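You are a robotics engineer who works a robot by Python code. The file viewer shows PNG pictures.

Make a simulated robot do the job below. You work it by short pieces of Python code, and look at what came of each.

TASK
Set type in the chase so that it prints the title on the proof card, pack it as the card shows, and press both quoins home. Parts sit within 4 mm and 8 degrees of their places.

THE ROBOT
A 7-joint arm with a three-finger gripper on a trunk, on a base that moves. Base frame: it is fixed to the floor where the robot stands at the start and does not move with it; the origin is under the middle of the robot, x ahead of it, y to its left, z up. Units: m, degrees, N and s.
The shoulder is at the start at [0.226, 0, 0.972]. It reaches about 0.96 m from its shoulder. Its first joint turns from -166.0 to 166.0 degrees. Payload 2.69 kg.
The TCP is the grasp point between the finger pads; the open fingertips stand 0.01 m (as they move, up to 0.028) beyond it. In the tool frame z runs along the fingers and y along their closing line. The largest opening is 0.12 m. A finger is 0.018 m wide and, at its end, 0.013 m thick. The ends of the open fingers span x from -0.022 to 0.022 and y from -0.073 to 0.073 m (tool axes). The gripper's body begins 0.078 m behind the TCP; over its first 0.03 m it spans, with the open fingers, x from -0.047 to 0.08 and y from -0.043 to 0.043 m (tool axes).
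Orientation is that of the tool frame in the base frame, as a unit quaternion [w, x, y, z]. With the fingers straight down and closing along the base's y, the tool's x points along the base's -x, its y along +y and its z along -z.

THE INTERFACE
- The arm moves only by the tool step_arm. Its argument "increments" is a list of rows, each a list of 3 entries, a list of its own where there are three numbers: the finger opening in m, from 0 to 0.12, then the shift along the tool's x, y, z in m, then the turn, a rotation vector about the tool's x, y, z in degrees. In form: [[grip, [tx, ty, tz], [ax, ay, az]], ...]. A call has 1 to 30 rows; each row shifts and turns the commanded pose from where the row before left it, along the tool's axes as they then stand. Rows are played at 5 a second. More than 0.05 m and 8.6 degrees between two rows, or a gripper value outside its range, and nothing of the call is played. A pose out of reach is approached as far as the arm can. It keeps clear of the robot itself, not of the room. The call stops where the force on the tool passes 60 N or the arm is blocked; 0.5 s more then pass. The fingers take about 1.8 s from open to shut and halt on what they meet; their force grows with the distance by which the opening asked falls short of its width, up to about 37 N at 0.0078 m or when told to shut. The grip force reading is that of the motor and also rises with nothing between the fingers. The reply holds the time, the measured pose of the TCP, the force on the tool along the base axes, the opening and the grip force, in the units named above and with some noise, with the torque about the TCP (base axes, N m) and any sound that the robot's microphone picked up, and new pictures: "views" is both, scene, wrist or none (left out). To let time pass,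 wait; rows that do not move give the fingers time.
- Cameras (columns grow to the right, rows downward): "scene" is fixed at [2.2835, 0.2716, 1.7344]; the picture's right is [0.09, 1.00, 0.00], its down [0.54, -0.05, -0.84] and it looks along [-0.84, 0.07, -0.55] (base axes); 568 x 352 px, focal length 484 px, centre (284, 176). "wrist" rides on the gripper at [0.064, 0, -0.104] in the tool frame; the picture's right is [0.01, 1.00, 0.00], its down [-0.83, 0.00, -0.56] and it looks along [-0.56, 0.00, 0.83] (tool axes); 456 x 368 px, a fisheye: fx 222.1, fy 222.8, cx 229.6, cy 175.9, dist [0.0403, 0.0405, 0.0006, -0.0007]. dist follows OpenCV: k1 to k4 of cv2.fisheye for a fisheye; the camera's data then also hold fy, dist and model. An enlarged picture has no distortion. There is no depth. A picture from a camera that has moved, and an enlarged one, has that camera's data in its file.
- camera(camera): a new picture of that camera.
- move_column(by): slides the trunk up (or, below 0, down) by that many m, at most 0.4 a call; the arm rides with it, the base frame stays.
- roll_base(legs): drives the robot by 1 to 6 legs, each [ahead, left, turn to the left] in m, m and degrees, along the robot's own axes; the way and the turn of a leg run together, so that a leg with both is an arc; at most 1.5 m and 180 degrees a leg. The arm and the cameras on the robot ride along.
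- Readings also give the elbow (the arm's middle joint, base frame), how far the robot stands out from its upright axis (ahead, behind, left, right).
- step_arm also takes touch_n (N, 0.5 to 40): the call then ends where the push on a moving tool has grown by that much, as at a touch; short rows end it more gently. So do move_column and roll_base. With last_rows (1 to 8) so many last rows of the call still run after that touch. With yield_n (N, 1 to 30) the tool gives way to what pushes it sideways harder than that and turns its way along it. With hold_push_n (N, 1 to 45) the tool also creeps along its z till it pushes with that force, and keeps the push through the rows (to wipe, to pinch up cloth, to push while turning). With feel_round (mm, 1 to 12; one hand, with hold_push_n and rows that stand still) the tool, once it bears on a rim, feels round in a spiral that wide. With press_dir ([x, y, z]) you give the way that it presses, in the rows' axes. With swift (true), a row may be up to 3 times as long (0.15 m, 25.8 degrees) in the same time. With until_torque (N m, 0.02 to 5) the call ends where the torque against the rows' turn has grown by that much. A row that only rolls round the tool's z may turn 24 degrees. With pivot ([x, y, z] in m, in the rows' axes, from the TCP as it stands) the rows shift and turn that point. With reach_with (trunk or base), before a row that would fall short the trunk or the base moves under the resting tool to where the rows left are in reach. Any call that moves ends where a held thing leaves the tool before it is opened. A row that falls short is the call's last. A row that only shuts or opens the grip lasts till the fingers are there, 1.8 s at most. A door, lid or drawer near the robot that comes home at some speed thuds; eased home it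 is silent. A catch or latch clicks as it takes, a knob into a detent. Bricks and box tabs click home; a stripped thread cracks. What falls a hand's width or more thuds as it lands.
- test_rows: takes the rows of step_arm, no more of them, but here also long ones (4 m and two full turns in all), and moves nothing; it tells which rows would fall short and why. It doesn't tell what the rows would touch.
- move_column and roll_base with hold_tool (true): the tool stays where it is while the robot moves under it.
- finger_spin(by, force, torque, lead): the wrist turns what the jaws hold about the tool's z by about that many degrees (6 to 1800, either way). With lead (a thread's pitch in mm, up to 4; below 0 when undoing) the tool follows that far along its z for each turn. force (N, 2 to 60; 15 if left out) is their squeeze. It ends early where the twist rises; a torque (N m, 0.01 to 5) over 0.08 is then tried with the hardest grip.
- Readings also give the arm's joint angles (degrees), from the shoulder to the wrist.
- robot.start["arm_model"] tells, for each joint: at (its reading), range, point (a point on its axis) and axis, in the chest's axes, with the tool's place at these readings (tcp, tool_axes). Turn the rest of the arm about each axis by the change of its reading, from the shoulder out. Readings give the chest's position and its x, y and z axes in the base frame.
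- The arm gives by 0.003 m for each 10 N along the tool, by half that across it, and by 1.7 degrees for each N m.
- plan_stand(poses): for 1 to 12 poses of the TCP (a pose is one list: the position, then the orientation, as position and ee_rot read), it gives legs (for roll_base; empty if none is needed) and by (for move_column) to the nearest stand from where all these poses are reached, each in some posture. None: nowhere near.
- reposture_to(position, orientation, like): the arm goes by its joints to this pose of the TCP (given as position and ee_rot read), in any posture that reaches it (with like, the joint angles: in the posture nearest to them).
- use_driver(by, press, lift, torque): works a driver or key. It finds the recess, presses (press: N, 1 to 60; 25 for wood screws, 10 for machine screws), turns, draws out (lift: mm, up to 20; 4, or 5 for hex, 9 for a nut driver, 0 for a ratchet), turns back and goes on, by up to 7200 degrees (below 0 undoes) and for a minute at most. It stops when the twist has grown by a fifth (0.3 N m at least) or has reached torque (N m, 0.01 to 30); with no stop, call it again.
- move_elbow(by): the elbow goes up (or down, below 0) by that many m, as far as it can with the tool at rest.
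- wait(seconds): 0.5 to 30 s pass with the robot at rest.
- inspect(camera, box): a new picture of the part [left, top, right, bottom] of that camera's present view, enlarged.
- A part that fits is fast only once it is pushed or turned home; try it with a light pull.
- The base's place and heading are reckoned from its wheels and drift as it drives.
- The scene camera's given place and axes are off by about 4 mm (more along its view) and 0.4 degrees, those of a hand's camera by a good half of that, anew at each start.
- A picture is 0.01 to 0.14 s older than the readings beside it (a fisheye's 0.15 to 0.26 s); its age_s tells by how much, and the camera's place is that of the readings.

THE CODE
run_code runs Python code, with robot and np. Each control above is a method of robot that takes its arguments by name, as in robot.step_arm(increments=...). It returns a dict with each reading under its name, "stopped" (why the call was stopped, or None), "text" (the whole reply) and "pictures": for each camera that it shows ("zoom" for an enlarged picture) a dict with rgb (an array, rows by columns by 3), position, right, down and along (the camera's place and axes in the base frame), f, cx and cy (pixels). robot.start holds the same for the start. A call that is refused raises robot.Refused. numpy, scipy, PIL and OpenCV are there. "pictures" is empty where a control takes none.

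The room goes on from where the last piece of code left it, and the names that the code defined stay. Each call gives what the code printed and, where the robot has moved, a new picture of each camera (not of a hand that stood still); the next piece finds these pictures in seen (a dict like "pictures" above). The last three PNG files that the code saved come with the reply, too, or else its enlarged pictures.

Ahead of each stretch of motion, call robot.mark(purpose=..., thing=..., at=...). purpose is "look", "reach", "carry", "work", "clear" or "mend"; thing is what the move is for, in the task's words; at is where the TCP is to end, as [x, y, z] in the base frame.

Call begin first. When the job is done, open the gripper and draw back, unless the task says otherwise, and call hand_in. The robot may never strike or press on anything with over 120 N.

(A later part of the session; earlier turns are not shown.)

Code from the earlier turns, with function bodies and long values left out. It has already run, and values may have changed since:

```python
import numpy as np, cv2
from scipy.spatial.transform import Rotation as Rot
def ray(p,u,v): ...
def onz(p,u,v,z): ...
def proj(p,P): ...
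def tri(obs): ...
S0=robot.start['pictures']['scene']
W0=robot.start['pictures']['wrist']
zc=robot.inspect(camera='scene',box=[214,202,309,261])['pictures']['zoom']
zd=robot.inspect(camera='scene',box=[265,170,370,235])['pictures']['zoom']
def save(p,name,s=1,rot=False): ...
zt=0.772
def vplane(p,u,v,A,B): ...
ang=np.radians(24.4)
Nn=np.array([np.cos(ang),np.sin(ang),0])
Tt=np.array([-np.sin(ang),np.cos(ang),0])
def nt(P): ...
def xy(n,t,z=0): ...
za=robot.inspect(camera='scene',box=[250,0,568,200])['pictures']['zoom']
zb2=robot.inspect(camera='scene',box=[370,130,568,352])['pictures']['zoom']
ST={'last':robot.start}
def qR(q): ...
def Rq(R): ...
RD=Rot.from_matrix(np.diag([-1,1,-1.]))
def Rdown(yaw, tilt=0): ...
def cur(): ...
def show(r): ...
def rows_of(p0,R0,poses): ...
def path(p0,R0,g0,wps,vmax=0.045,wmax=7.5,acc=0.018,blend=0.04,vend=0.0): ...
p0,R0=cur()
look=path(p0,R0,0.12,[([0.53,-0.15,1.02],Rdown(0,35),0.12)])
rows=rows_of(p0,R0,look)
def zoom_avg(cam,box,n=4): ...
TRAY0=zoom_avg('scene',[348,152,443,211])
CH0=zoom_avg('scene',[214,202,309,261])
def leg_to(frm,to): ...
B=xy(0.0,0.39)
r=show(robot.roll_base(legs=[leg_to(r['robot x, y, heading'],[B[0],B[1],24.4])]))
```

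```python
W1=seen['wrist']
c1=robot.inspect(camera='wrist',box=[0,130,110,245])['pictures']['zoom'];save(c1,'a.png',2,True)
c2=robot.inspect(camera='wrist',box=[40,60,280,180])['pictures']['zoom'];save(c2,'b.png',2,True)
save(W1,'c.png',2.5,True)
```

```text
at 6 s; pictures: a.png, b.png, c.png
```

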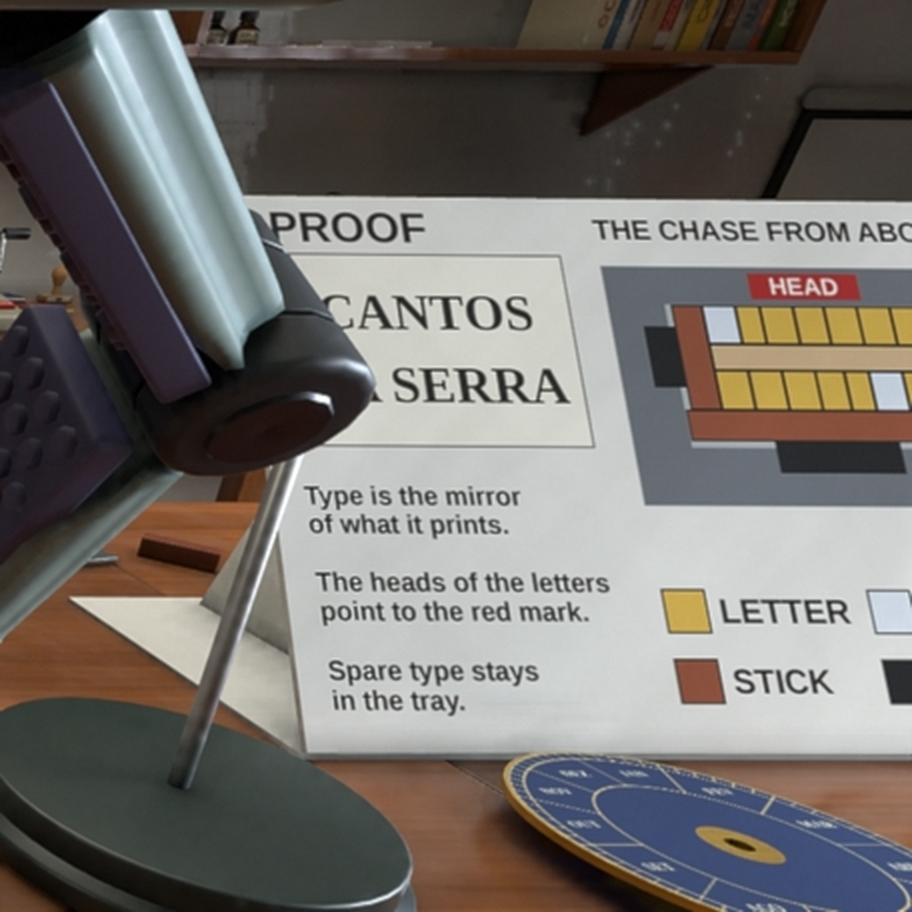

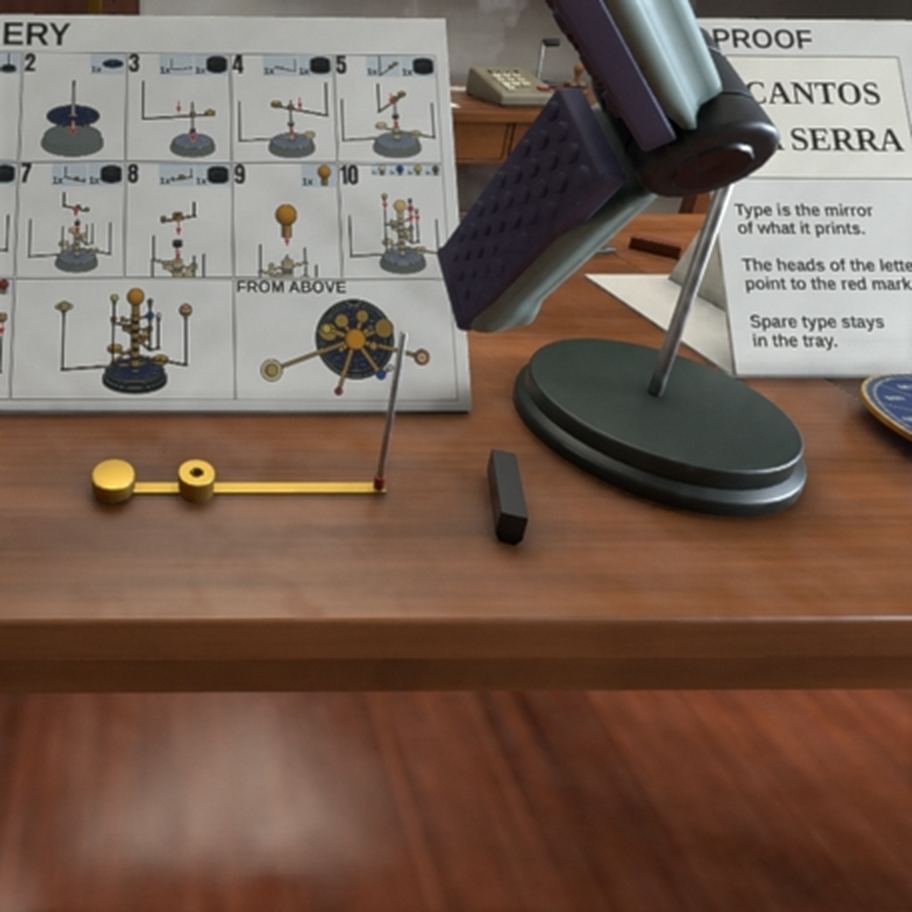

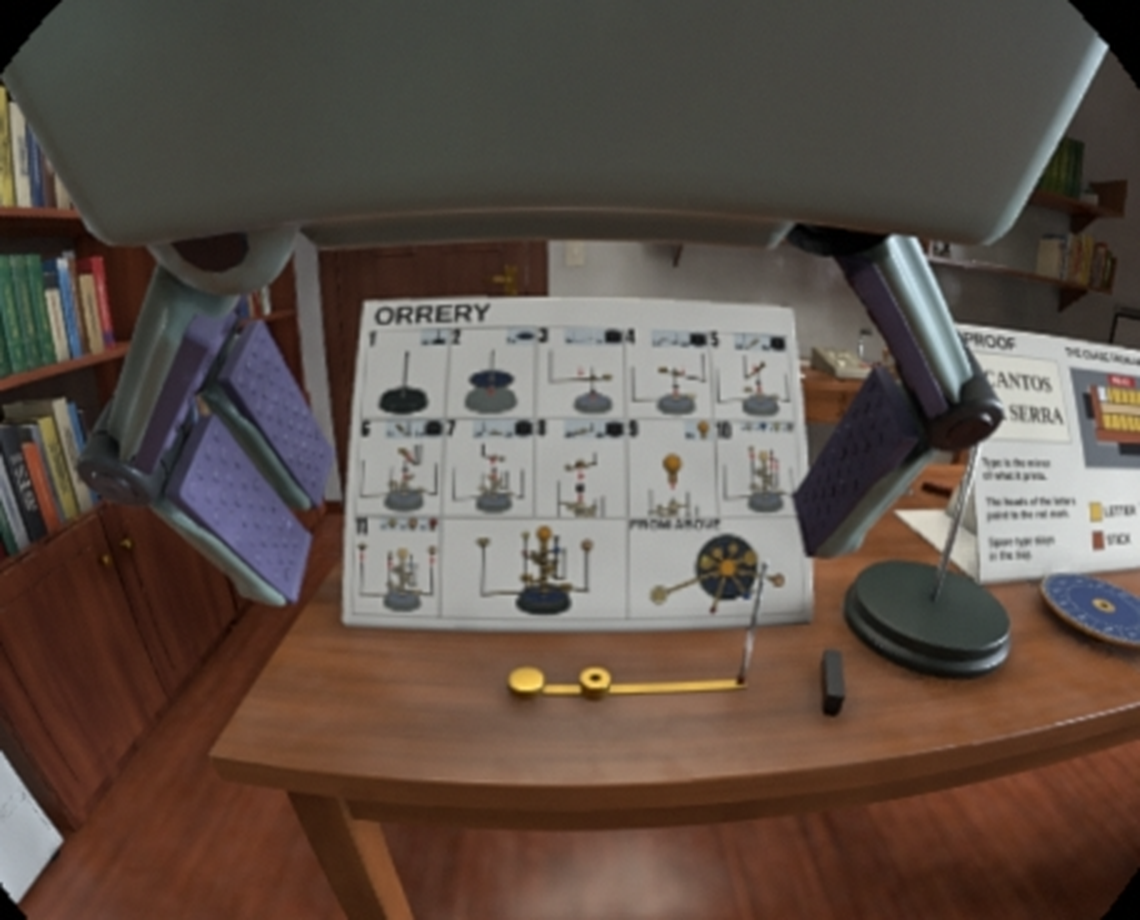

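```python
p0,R0=cur()
Rn=Rot.from_euler('z',-46,degrees=True)*R0
pw=p0-0.17*R0.apply([0,0,1]);pn=pw+0.17*Rn.apply([0,0,1])+xy(0.03,-0.02)
look=path(p0,R0,0.12,[(pn,Rn,0.12)])
rows=rows_of(p0,R0,look);print(len(rows),nt(pn))
t=robot.test_rows(increments=rows)['text'];print(t)
if t.startswith('every'):
    robot.mark(purpose='look',thing='proof card',at=[float(a) for a in pn])
    r=show(robot.step_arm(increments=rows,views='wrist'))
    W2=r['pictures']['wrist']
    uv=proj(W2,[xy(0.8,-0.21,0.772),xy(0.8,-0.63,0.772),xy(0.944,-0.21,1.033),xy(0.944,-0.63,1.033)]);print(uv)
    b=[int(uv[:,0].min()-6),int(uv[:,1].min()-6),int(uv[:,0].max()+6),int(uv[:,1].max()+6)]
    CARD=robot.inspect(camera='wrist',box=b)['pictures']['zoom'];save(CARD,'a.png',2.5,True)
```

```text
10 [0.53118032 0.15617588 1.0191    ]
every row is in reach
t 8.2 stop None pos [0.4192 0.3629 1.0191] yaw -21.70 zax [ 0.5287 -0.2138 -0.8214] F [0.0, 0.5, -0.3] open 0.1199 gf 0.1
   q [-33.9, 100.5, 47.0, 133.6, -98.3, -94.2, -58.5] elb [0.2533, 0.7387, 1.0562] base [-0.16, 0.3635, 24.1] out [0.606, 0.306, 0.306, 0.306] []
[[207.53851272 151.31343452]
 [146.61137506 184.855846  ]
 [242.95692784 247.87826474]
 [171.02816017 249.73043983]]
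at 8 s; pictures: scene, wrist, a.png
```

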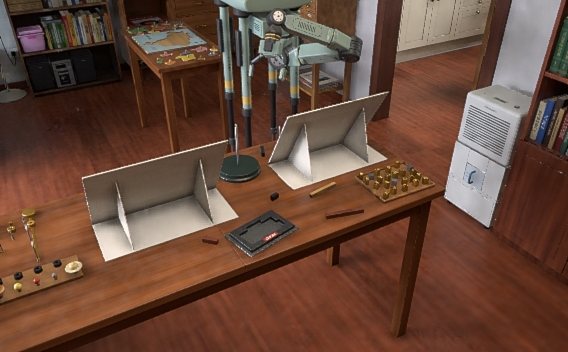

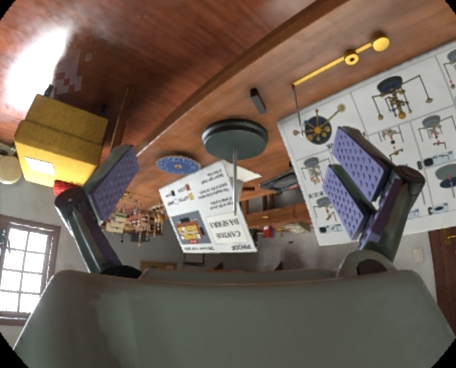

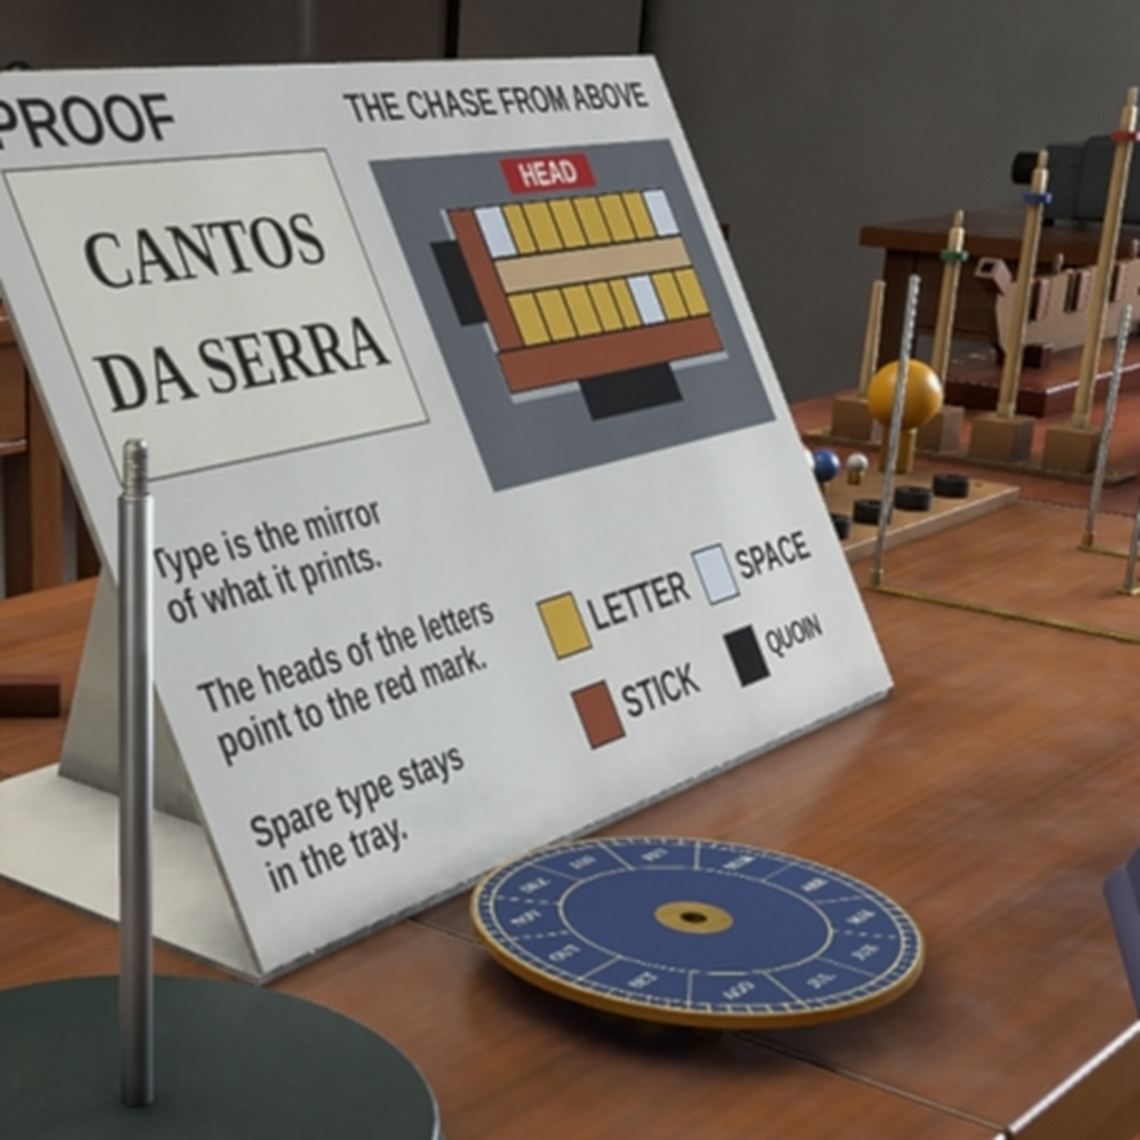

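```python
# pixel of the plan in the wrist view
def z2w(pz,pw,u,v):
    return proj(pw,np.array(pz['position'])+ray(pz,u,v))[0]
cs=[(371,161),(669,140),(776,419),(495,491)]
uv=np.array([z2w(CARD,W2,456-u/2.5,456-v/2.5) for u,v in cs]);print(uv)
b=[int(uv[:,0].min()-3),int(uv[:,1].min()-3),int(uv[:,0].max()+4),int(uv[:,1].max()+4)]
PLAN=zoom_avg('wrist',b,5)
q=proj(PLAN,[np.array(CARD['position'])+ray(CARD,456-u/2.5,456-v/2.5) for u,v in cs])
def ortho(p,c,ax,ay,w,h,z,res=0.0002):
    xs=(np.arange(int(w/res))+.5)*res-w/2;ys=(np.arange(int(h/res))+.5)*res-h/2
    X,Y=np.meshgrid(xs,ys);P=np.array([c[0],c[1],z])+X[...,None]*np.array(ax)+Y[...,None]*np.array(ay)
    uv=proj(p,P.reshape(-1,3)).reshape(*X.shape,2).astype(np.float32)
    return cv2.remap(p['rgb'],uv[...,0]-.5,uv[...,1]-.5,cv2.INTER_CUBIC)
cc=np.array([onz(CH0,u/2,v/2,0.788) for u,v in [(685,91),(962,274),(453,575),(180,370)]]);print(cc,[np.linalg.norm(cc[i]-cc[(i+1)%4]) for i in range(4)])
Wd,Hd=172.5,107.5
H=cv2.getPerspectiveTransform(np.float32(q-.5),np.float32([[0,0],[Wd,0],[Wd,Hd],[0,Hd]])*6+50)
save(cv2.warpPerspective(PLAN['rgb'],H,(int(Wd*6+100),int(Hd*6+100)),flags=cv2.INTER_CUBIC),'a.png')
ex=(cc[3]-cc[0]+cc[2]-cc[1]);ex/=np.linalg.norm(ex);ey=np.cross(ex,[0,0,1]);print(ex,ey,np.degrees(np.arctan2(-ey[1],-ey[0])))
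save(ortho(CH0,cc.mean(0),ex,ey,0.22,0.15,0.788),'b.png')
save(ortho(TRAY0,xy(1.13,0.355),-Tt,-Nn,0.24,0.2,0.80),'c.png')
```

```text
[[211.5630728  243.3868424 ]
 [182.08425034 244.63949641]
 [170.78416576 217.18352336]
 [198.54769433 210.52095092]]
[[1.02906845 0.33842042 0.788     ]
 [1.11408923 0.40522409 0.788     ]
 [1.21916093 0.2696564  0.788     ]
 [1.13559202 0.20272803 0.788     ]] [np.float64(0.10812614546490788), np.float64(0.1715186861810446), np.float64(0.10706619771672604), np.float64(0.17250998492551567)]
[ 0.61505422 -0.78848482  0.        ] [-0.78848482 -0.61505422  0.        ] 37.95585997719586
at 8 s; pictures: a.png, b.png, c.png
```

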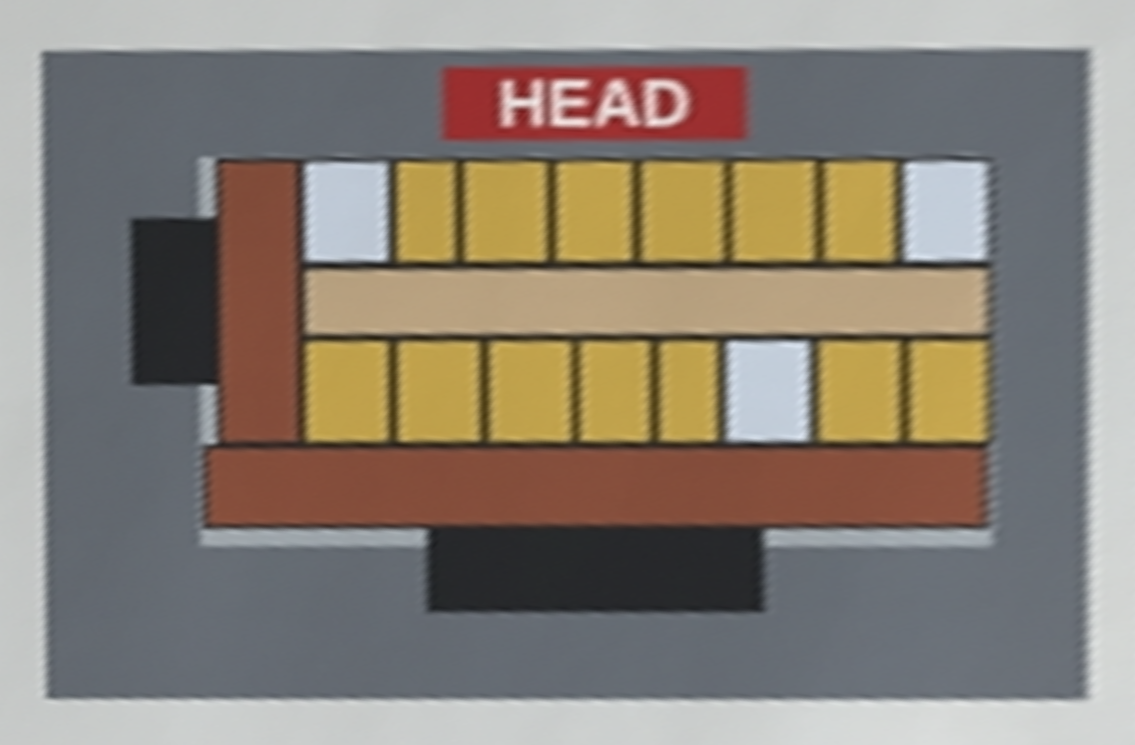

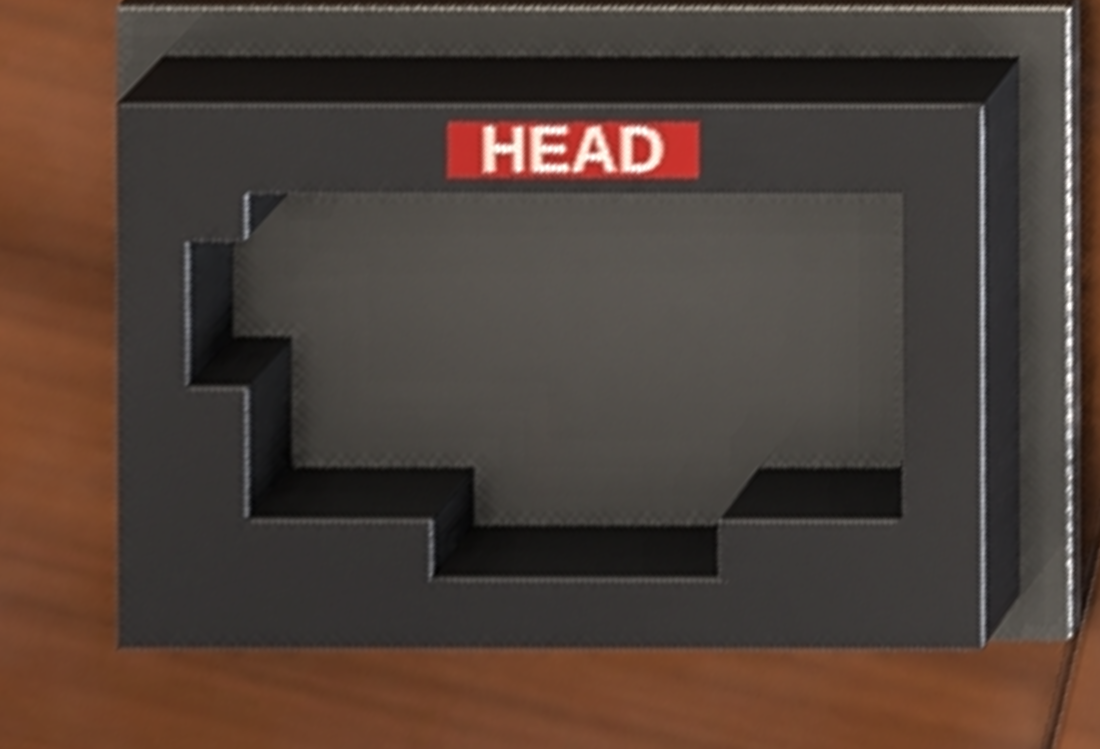

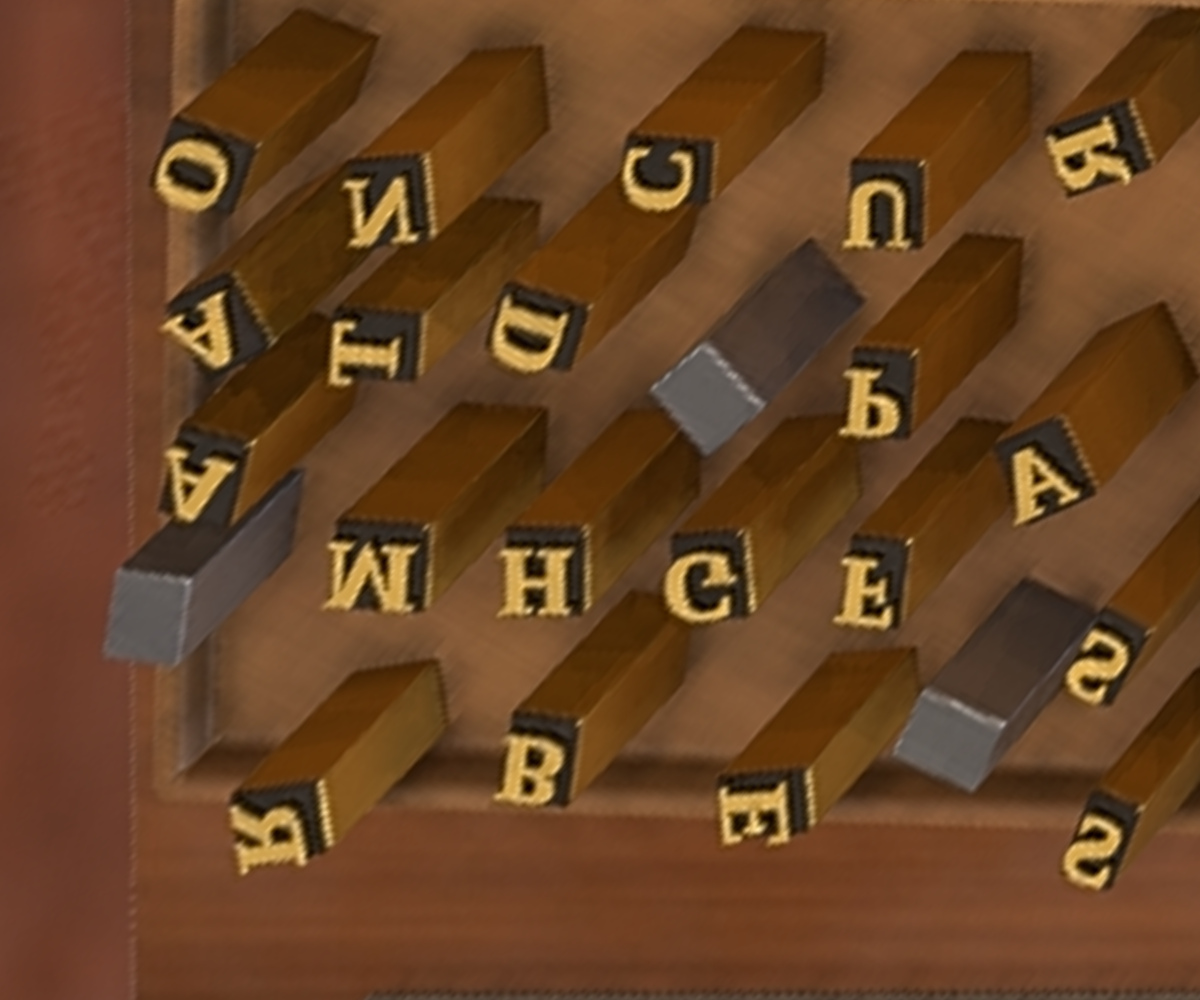

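```python
for u,v in [(568,352),(450,352),(350,352),(250,352),(120,352),(568,282)]:
    print((u,v),nt(onz(S0,u,v,0)).round(2))
def vh(p,top,bot,zb):
    Bp=onz(p,*bot,zb);d=ray(p,*top);o=np.array(p['position']);s=((Bp-o)[:2]@d[:2])/(d[:2]@d[:2]);return (o+s*d)[2]-zb
print('tan',vh(zd,(506/2,268/2),(507/2,306/2),zt),'red',vh(zd,(667/2,494/2),(667/2,534/2),zt),vh(zd,(1074/2,425/2),(1072/2,464/2),zt),'quoin',vh(zd,(88/2,292/2),(84/2,340/2),zt))
print('chase out',vh(zc,(453/2,575/2),(453/2,610/2),zt+.003),'in',vh(zc,(678/2,173/2),(678/2,206/2),zt+.003))
f1=robot.inspect(camera='wrist',box=[230,170,330,275])['pictures']['zoom'];save(f1,'a.png',2,True)
save(TRAY0,'b.png',2.6)
f2=robot.inspect(camera='wrist',box=[228,75,288,125])['pictures']['zoom'];save(f2,'c.png',2,True)
```

```text
(568, 352) [1.64 0.99 0.  ]
(450, 352) [1.4  0.55 0.  ]
(350, 352) [1.19 0.19 0.  ]
(250, 352) [ 0.98 -0.18  0.  ]
(120, 352) [ 0.71 -0.66  0.  ]
(568, 282) [1.38 1.36 0.  ]
tan 0.01461663938943858 red 0.014887109989396907 0.014600919324349149 quoin 0.01836747702163055
chase out 0.011327635960390103 in 0.011158349775007514
at 8 s; pictures: a.png, b.png, c.png
```

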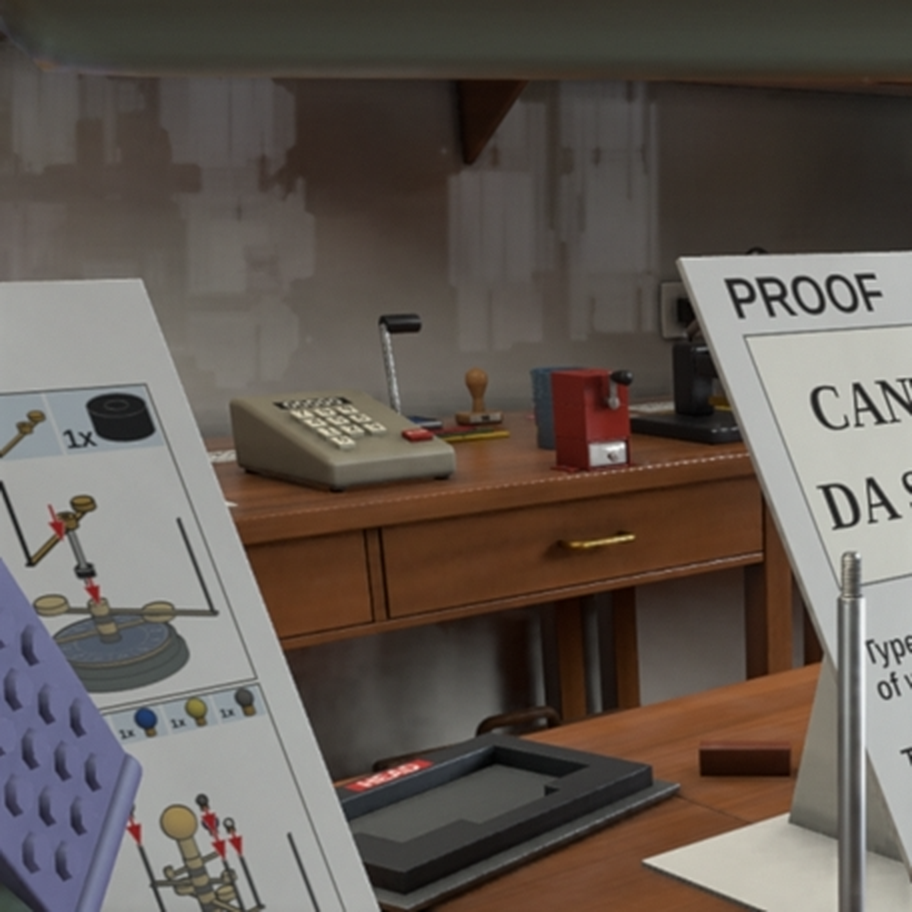

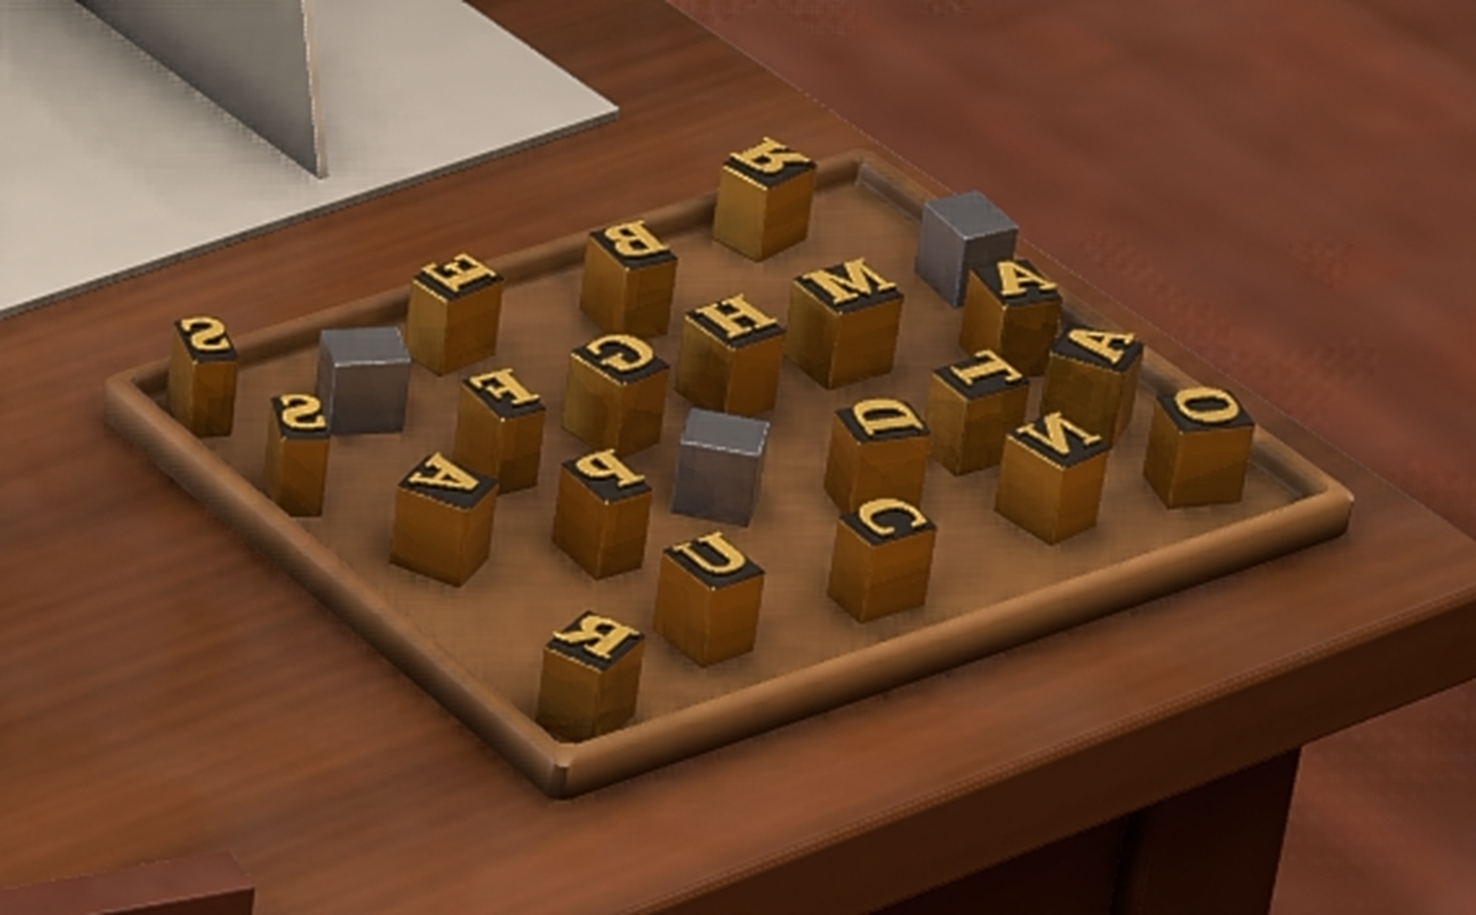

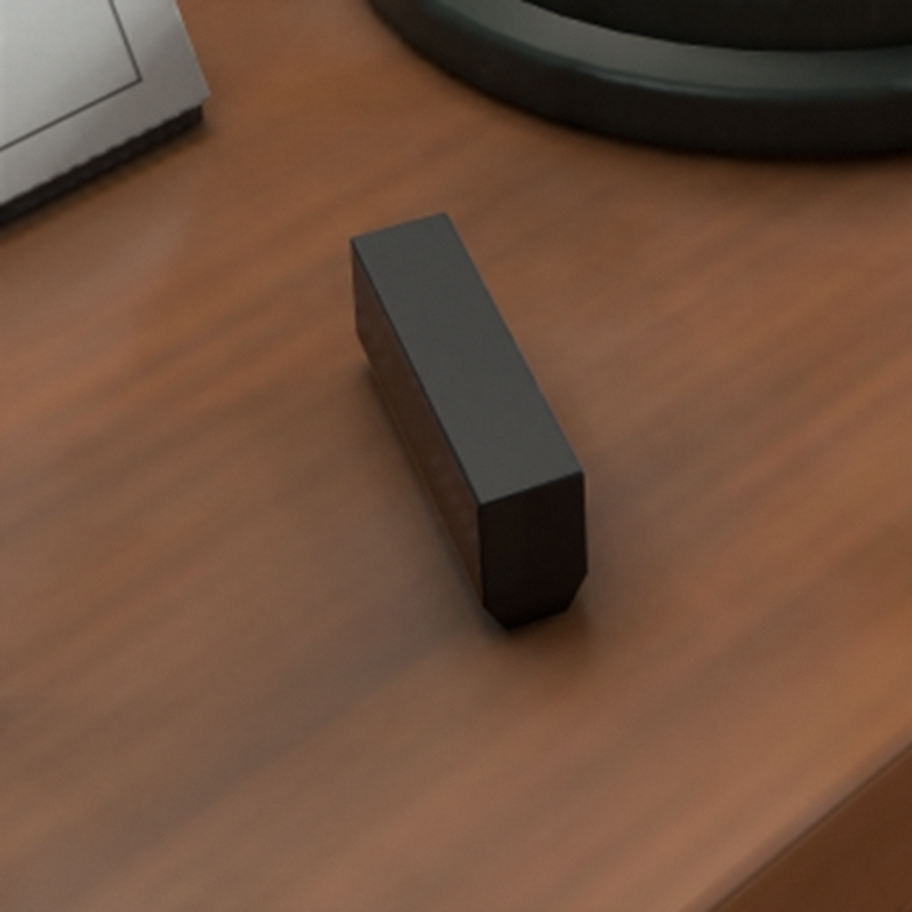

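```python
for z in (0.72,0.76,0.8):
    print(z,[nt(onz(f1,456-u/2,456-v/2,z)).round(2) for u,v in [(240,520),(745,455)]])
print(tri([(c2,456-550/2,456-41/2),(f1,456-402/2,456-322/2)]),nt(tri([(c2,456-550/2,456-41/2),(f1,456-402/2,456-322/2)])[0]))
s=2.6
for n,t,b in [('U',(708,591),(705,666)),('C',(868,545),(863,621)),('N',(1060,467),(1054,542)),('A',(463,511),(460,585)),('sp',(757,453),(748,526)),('sp2',(404,359),(405,431)),('R',(765,190),(758,260))]:
    print(n,vh(TRAY0,(t[0]/s,t[1]/s),(b[0]/s,b[1]/s),zt+.003))
print('quoin',vh(f2,(456-481/2,456-503/2),(456-486/2,456-634/2),zt))
for u,v in [(352,239),(445,213),(583,471),(481,503)]: print(nt(onz(f2,456-u/2,456-v/2,zt+.02)))
g1=robot.inspect(camera='wrist',box=[310,115,430,275])['pictures']['zoom'];save(g1,'a.png',2)
g2=robot.inspect(camera='wrist',box=[45,125,165,275])['pictures']['zoom'];save(g2,'b.png',2)
g3=robot.inspect(camera='scene',box=[200,0,380,150])['pictures']['zoom'];save(g3,'c.png',2)
```

```text
0.72 [array([ 2.34, -0.64,  0.72]), array([ 2.33, -1.39,  0.72])]
0.76 [array([ 2.12, -0.54,  0.76]), array([ 2.12, -1.2 ,  0.76])]
0.8 [array([ 1.9 , -0.44,  0.8 ]), array([ 1.9 , -1.02,  0.8 ])]
(array([1.29985787, 0.29750973, 0.99835429]), [np.float64(0.0034385584741190535), np.float64(0.0034385584741192716)]) [ 1.30666192 -0.2660398   0.99835429]
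U 0.01985816422866382
C 0.020235051312407548
N 0.020119198352613332
A 0.019870563665618457
sp 0.019863381385896828
sp2 0.019582187905174298
R 0.01961039271234044
quoin 0.020619716579626246
[0.75506065 0.0338457  0.792     ]
[0.75041709 0.02125053 0.792     ]
[0.69752779 0.04128691 0.792     ]
[0.70223794 0.05373445 0.792     ]
at 8 s; pictures: a.png, b.png, c.png
```

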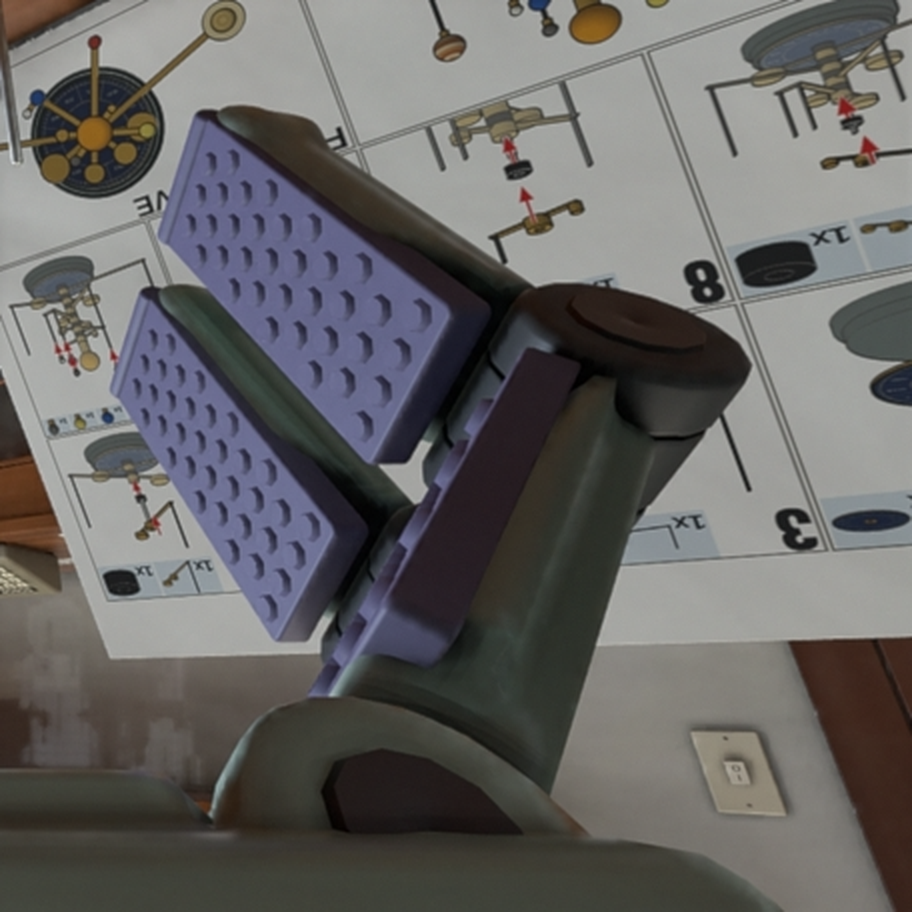

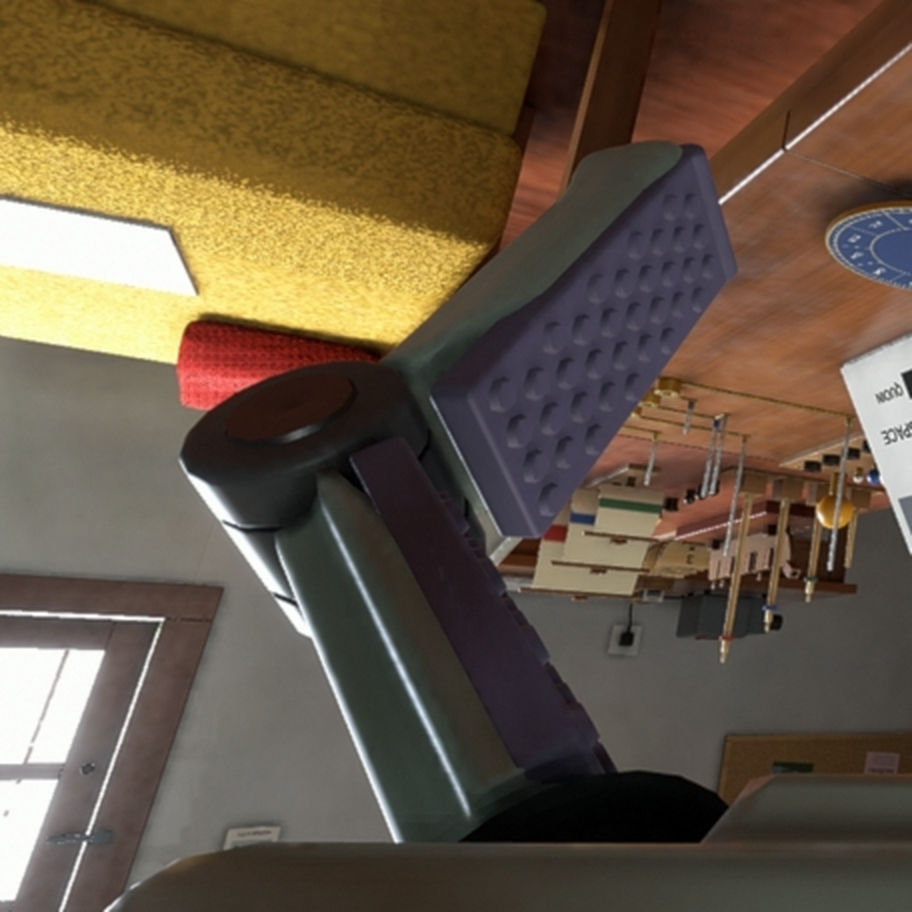

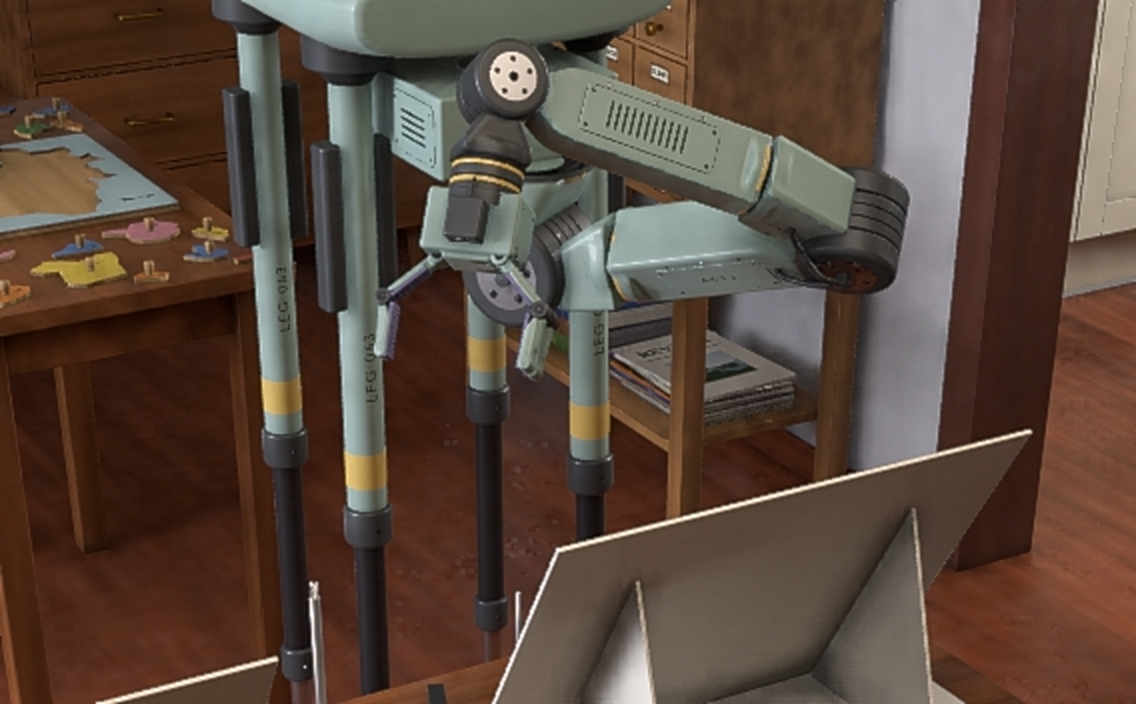

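```python
def tool_pt(p,u,v,P,R,axis,val):
    o=R.inv().apply(np.array(p['position'])-P);d=R.inv().apply(ray(p,u,v));return o+d*(val-o[axis])/d[axis]
P,R=cur()
print('cam in tool',R.inv().apply(np.array(W2['position'])-P))
for u,v in [(197,112),(160,240),(141,290),(111,393),(458,308),(371,463),(340,535),(277,640)]: print(tool_pt(g1,u/2,v/2,P,R,1,0.06).round(4))
for u,v in [(699,146),(737,271),(467,400),(538,536)]: print(tool_pt(g2,u/2,v/2,P,R,1,-0.06).round(4))
b0=ST['last']['robot x, y, heading']
a1=list(xy(0.2,0.895)[:2])+[24.4];a2=list(xy(0.95,0.895)[:2])+[24.4]
legs=[leg_to(b0,a1),leg_to(a1,a2)];print(legs)
robot.mark(purpose='reach',thing='type in the tray',at=[float(a) for a in xy(1.48,0.655,1.02)])
r=show(robot.roll_base(legs=legs));print(nt(r['robot x, y, heading'][:2]))
W3=robot.camera(camera='wrist')['pictures']['wrist'];save(W3,'a.png',2.5,True)
g3=robot.inspect(camera='scene',box=[330,100,568,352])['pictures']['zoom'];save(g3,'b.png',2)
```

```text
cam in tool [ 0.06501752  0.00078253 -0.10272478]
[0.0254 0.06   0.0041]
[0.0087 0.06   0.0035]
[0.0009 0.06   0.0043]
[-0.0158  0.06    0.0038]
[ 0.0264  0.06   -0.0409]
[ 0.0102  0.06   -0.0406]
[ 0.0021  0.06   -0.0413]
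[-0.0135  0.06   -0.0406]
[ 0.0071 -0.06    0.0178]
[-0.012  -0.06    0.0186]
[ 0.0079 -0.06   -0.0334]
[-0.0091 -0.06   -0.0328]
[[0.1942420586999018, 0.49838058111174005, 0.29999999999999716], [0.75, 0.0, 0.0]]
t 16.0 stop None pos [1.0785 1.2228 1.0175] yaw -21.54 zax [ 0.529  -0.2111 -0.8219] F [-0.1, 0.4, 0.1] open 0.1199 gf 0.1
   q [-33.9, 100.5, 46.9, 133.5, -98.3, -94.2, -58.4] elb [0.9063, 1.5978, 1.0608] base [0.4935, 1.2258, 24.3] out [0.606, 0.306, 0.306, 0.306] []
[0.9558058 0.912449 ]
at 16 s; pictures: scene, wrist, a.png, b.png
```

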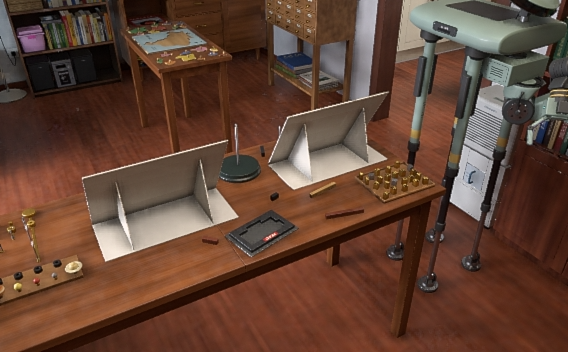

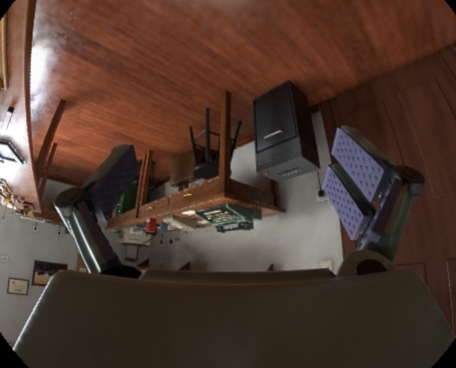

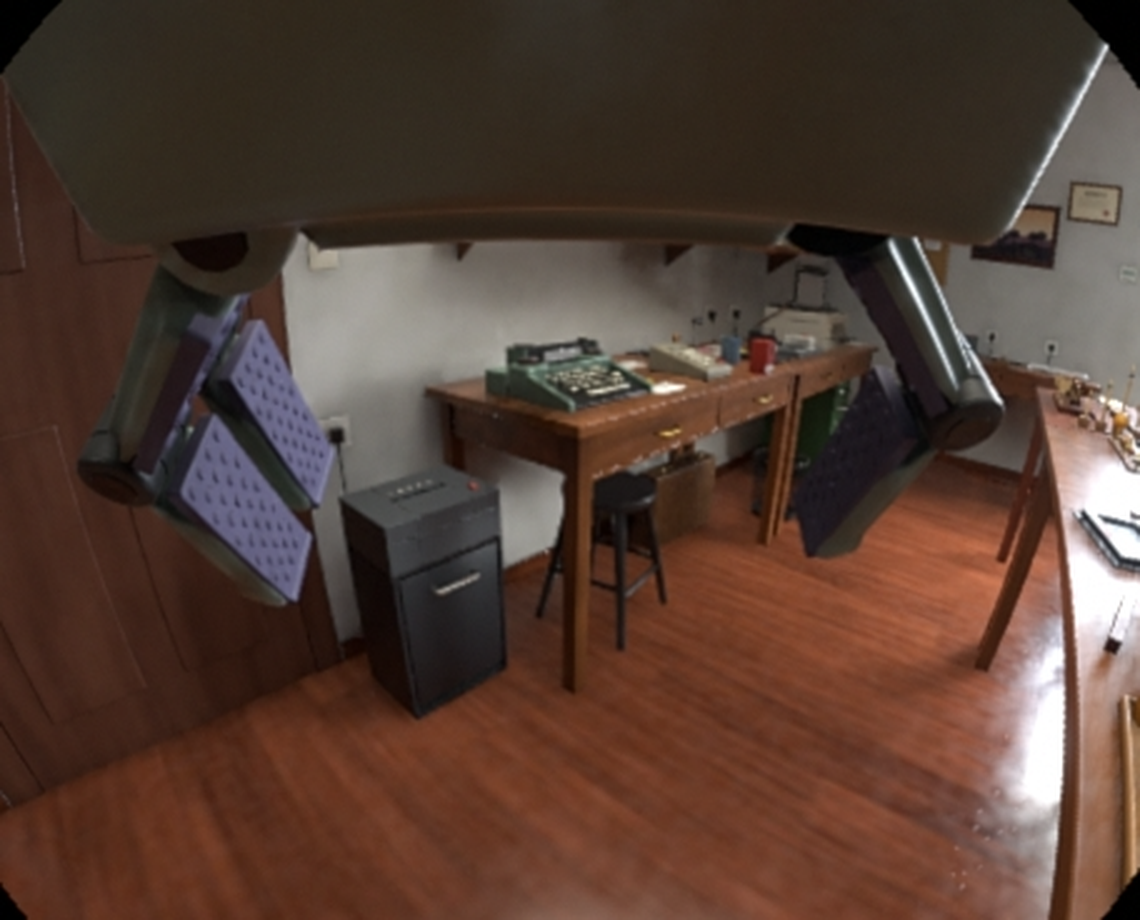

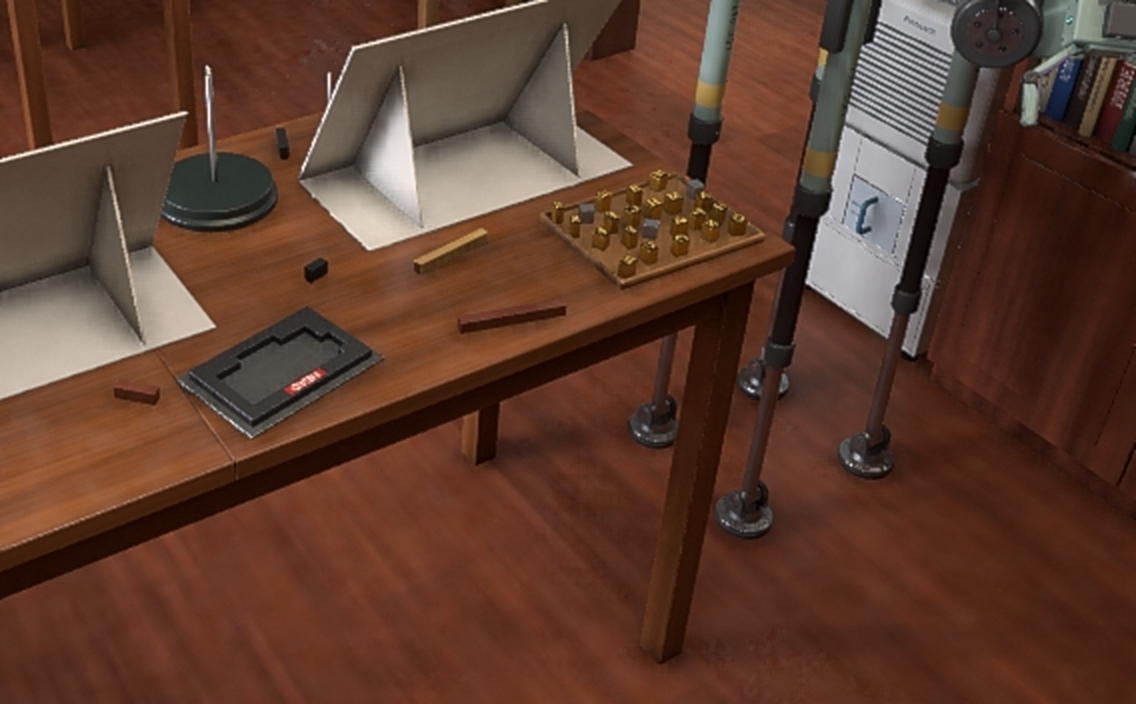

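```python
def w3(u,v): return (456-u/2.5,368-v/2.5)
for n,(u,v) in dict(deskleg=(570,690),stool=(621,650),shred1=(419,718),shred2=(508,665),door=(340,662),door2=(0,810),leg2=(765,546),tleg=(983,670)).items():
    print(n,nt(onz(W3,*w3(u,v),0)).round(3))
for u,v in [(1062,800),(1058,530),(1058,915)]: print('edge',nt(onz(W3,*w3(u,v),zt)).round(3))
ft=np.array([nt(onz(g3,u/2,v/2,0.02)) for u,v in [(655,425),(745,513),(866,455),(764,379)]]);print(ft.round(3),ft.mean(0))
AM=robot.start['arm_model']
PT=np.array(AM['point']);AX=np.array(AM['axis']);AX/=np.linalg.norm(AX,axis=1)[:,None];Q0=np.array(AM['at']);RNG=np.array(AM['range'])
TA=np.array(AM['tool_axes']).T
def fk(q):
    R=np.eye(3);t=np.zeros(3);pts=[];axs=[]
    for i in range(7):
        pts.append(R@PT[i]+t);axs.append(R@AX[i])
        Ri=Rot.from_rotvec(AX[i]*np.radians(q[i]-Q0[i])).as_matrix()
        t=R@(PT[i]-Ri@PT[i])+t;R=R@Ri
    return R@np.array(AM['tcp'])+t,R@TA,np.array(pts),np.array(axs)
r=ST['last'];C=np.array(r['chest axes']).T;cp=np.array(r['chest position'])
p,R,pts,axs=fk(r['joint angles']);print(C@p+cp,r['position'],C@pts[3]+cp,r['elbow'])
print(fk([0]*7)[0],fk([0]*7)[1].round(2),fk([0]*7)[2].round(3),fk([0]*7)[3].round(2))
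```

```text
deskleg [ 2.2   -0.087  0.   ]
stool [ 2.211 -0.32   0.   ]
shred1 [2.394 0.278 0.   ]
shred2 [ 2.4   -0.036  0.   ]
door [2.746 0.336 0.   ]
door2 [2.751 1.334 0.   ]
leg2 [ 2.186 -1.254  0.   ]
tleg [ 1.236 -0.963  0.   ]
edge [1.286 0.394 0.772]
edge [ 1.29  -0.156  0.772]
edge [1.281 0.488 0.772]
[[0.817 0.748 0.02 ]
 [1.069 0.736 0.02 ]
 [1.068 1.03  0.02 ]
 [0.818 1.022 0.02 ]] [0.9431512  0.88383314 0.02      ]
[1.07881729 1.22343444 1.01919103] [1.0785, 1.2228, 1.0175] [0.9101897  1.59923963 1.06115577] [0.9063, 1.5978, 1.0608]
[ 9.97911011e-02 -1.46546156e-04 -9.55346437e-01] [[-1. -0.  0.]
 [-0.  1. -0.]
 [-0. -0. -1.]] [[ 0.1    0.     0.1  ]
 [ 0.1    0.     0.   ]
 [ 0.1   -0.    -0.108]
 [ 0.135 -0.    -0.36 ]
 [ 0.1   -0.    -0.475]
 [ 0.1   -0.    -0.72 ]
 [ 0.1   -0.    -0.79 ]] [[ 0.  0. -1.]
 [-0. -1.  0.]
 [-0.  0. -1.]
 [-0. -1.  0.]
 [-0. -0. -1.]
 [ 0. -1.  0.]
 [ 0. -0. -1.]]
at 16 s; pictures: none, as the robot has not moved
```

```python
b0=ST['last']['robot x, y, heading']
wp=[(1.50,0.912,0),(1.79,0.62,-90),(1.785,0.36,-135),(1.775,0.115,-180)]
pts=[b0]+[list(xy(n,t)[:2])+[24.4+h] for n,t,h in wp]
legs=[leg_to(pts[i],pts[i+1]) for i in range(len(wp))];print(legs)
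robot.mark(purpose='reach',thing='type in the tray',at=[float(a) for a in xy(1.245,0.35,1.02)])
r=show(robot.roll_base(legs=legs));print(nt(r['robot x, y, heading'][:2]))
W4=robot.camera(camera='wrist')['pictures']['wrist'];save(W4,'a.png',2.5,True)
```

```text
[[0.5441944569930066, 2.590384707818862e-05, 0.09999999999999787], [0.4571017310973148, -0.0015707963267947926, -90.0], [0.24845895214030903, 0.09736146399682549, -45.0], [0.10569186950587257, 0.22834757418030022, -45.0]]
t 27.4 stop None pos [1.0036 0.8448 1.0193] yaw 156.87 zax [-0.5245  0.2259 -0.8209] F [-0.2, -0.2, -0.1] open 0.1199 gf 0.0
   q [-33.9, 100.6, 46.9, 133.5, -98.3, -94.2, -58.5] elb [1.1655, 0.4648, 1.059] base [1.586, 0.8269, -157.2] out [0.606, 0.306, 0.306, 0.306] []
[1.78594034 0.09786069]
at 27 s; pictures: scene, wrist, a.png
```

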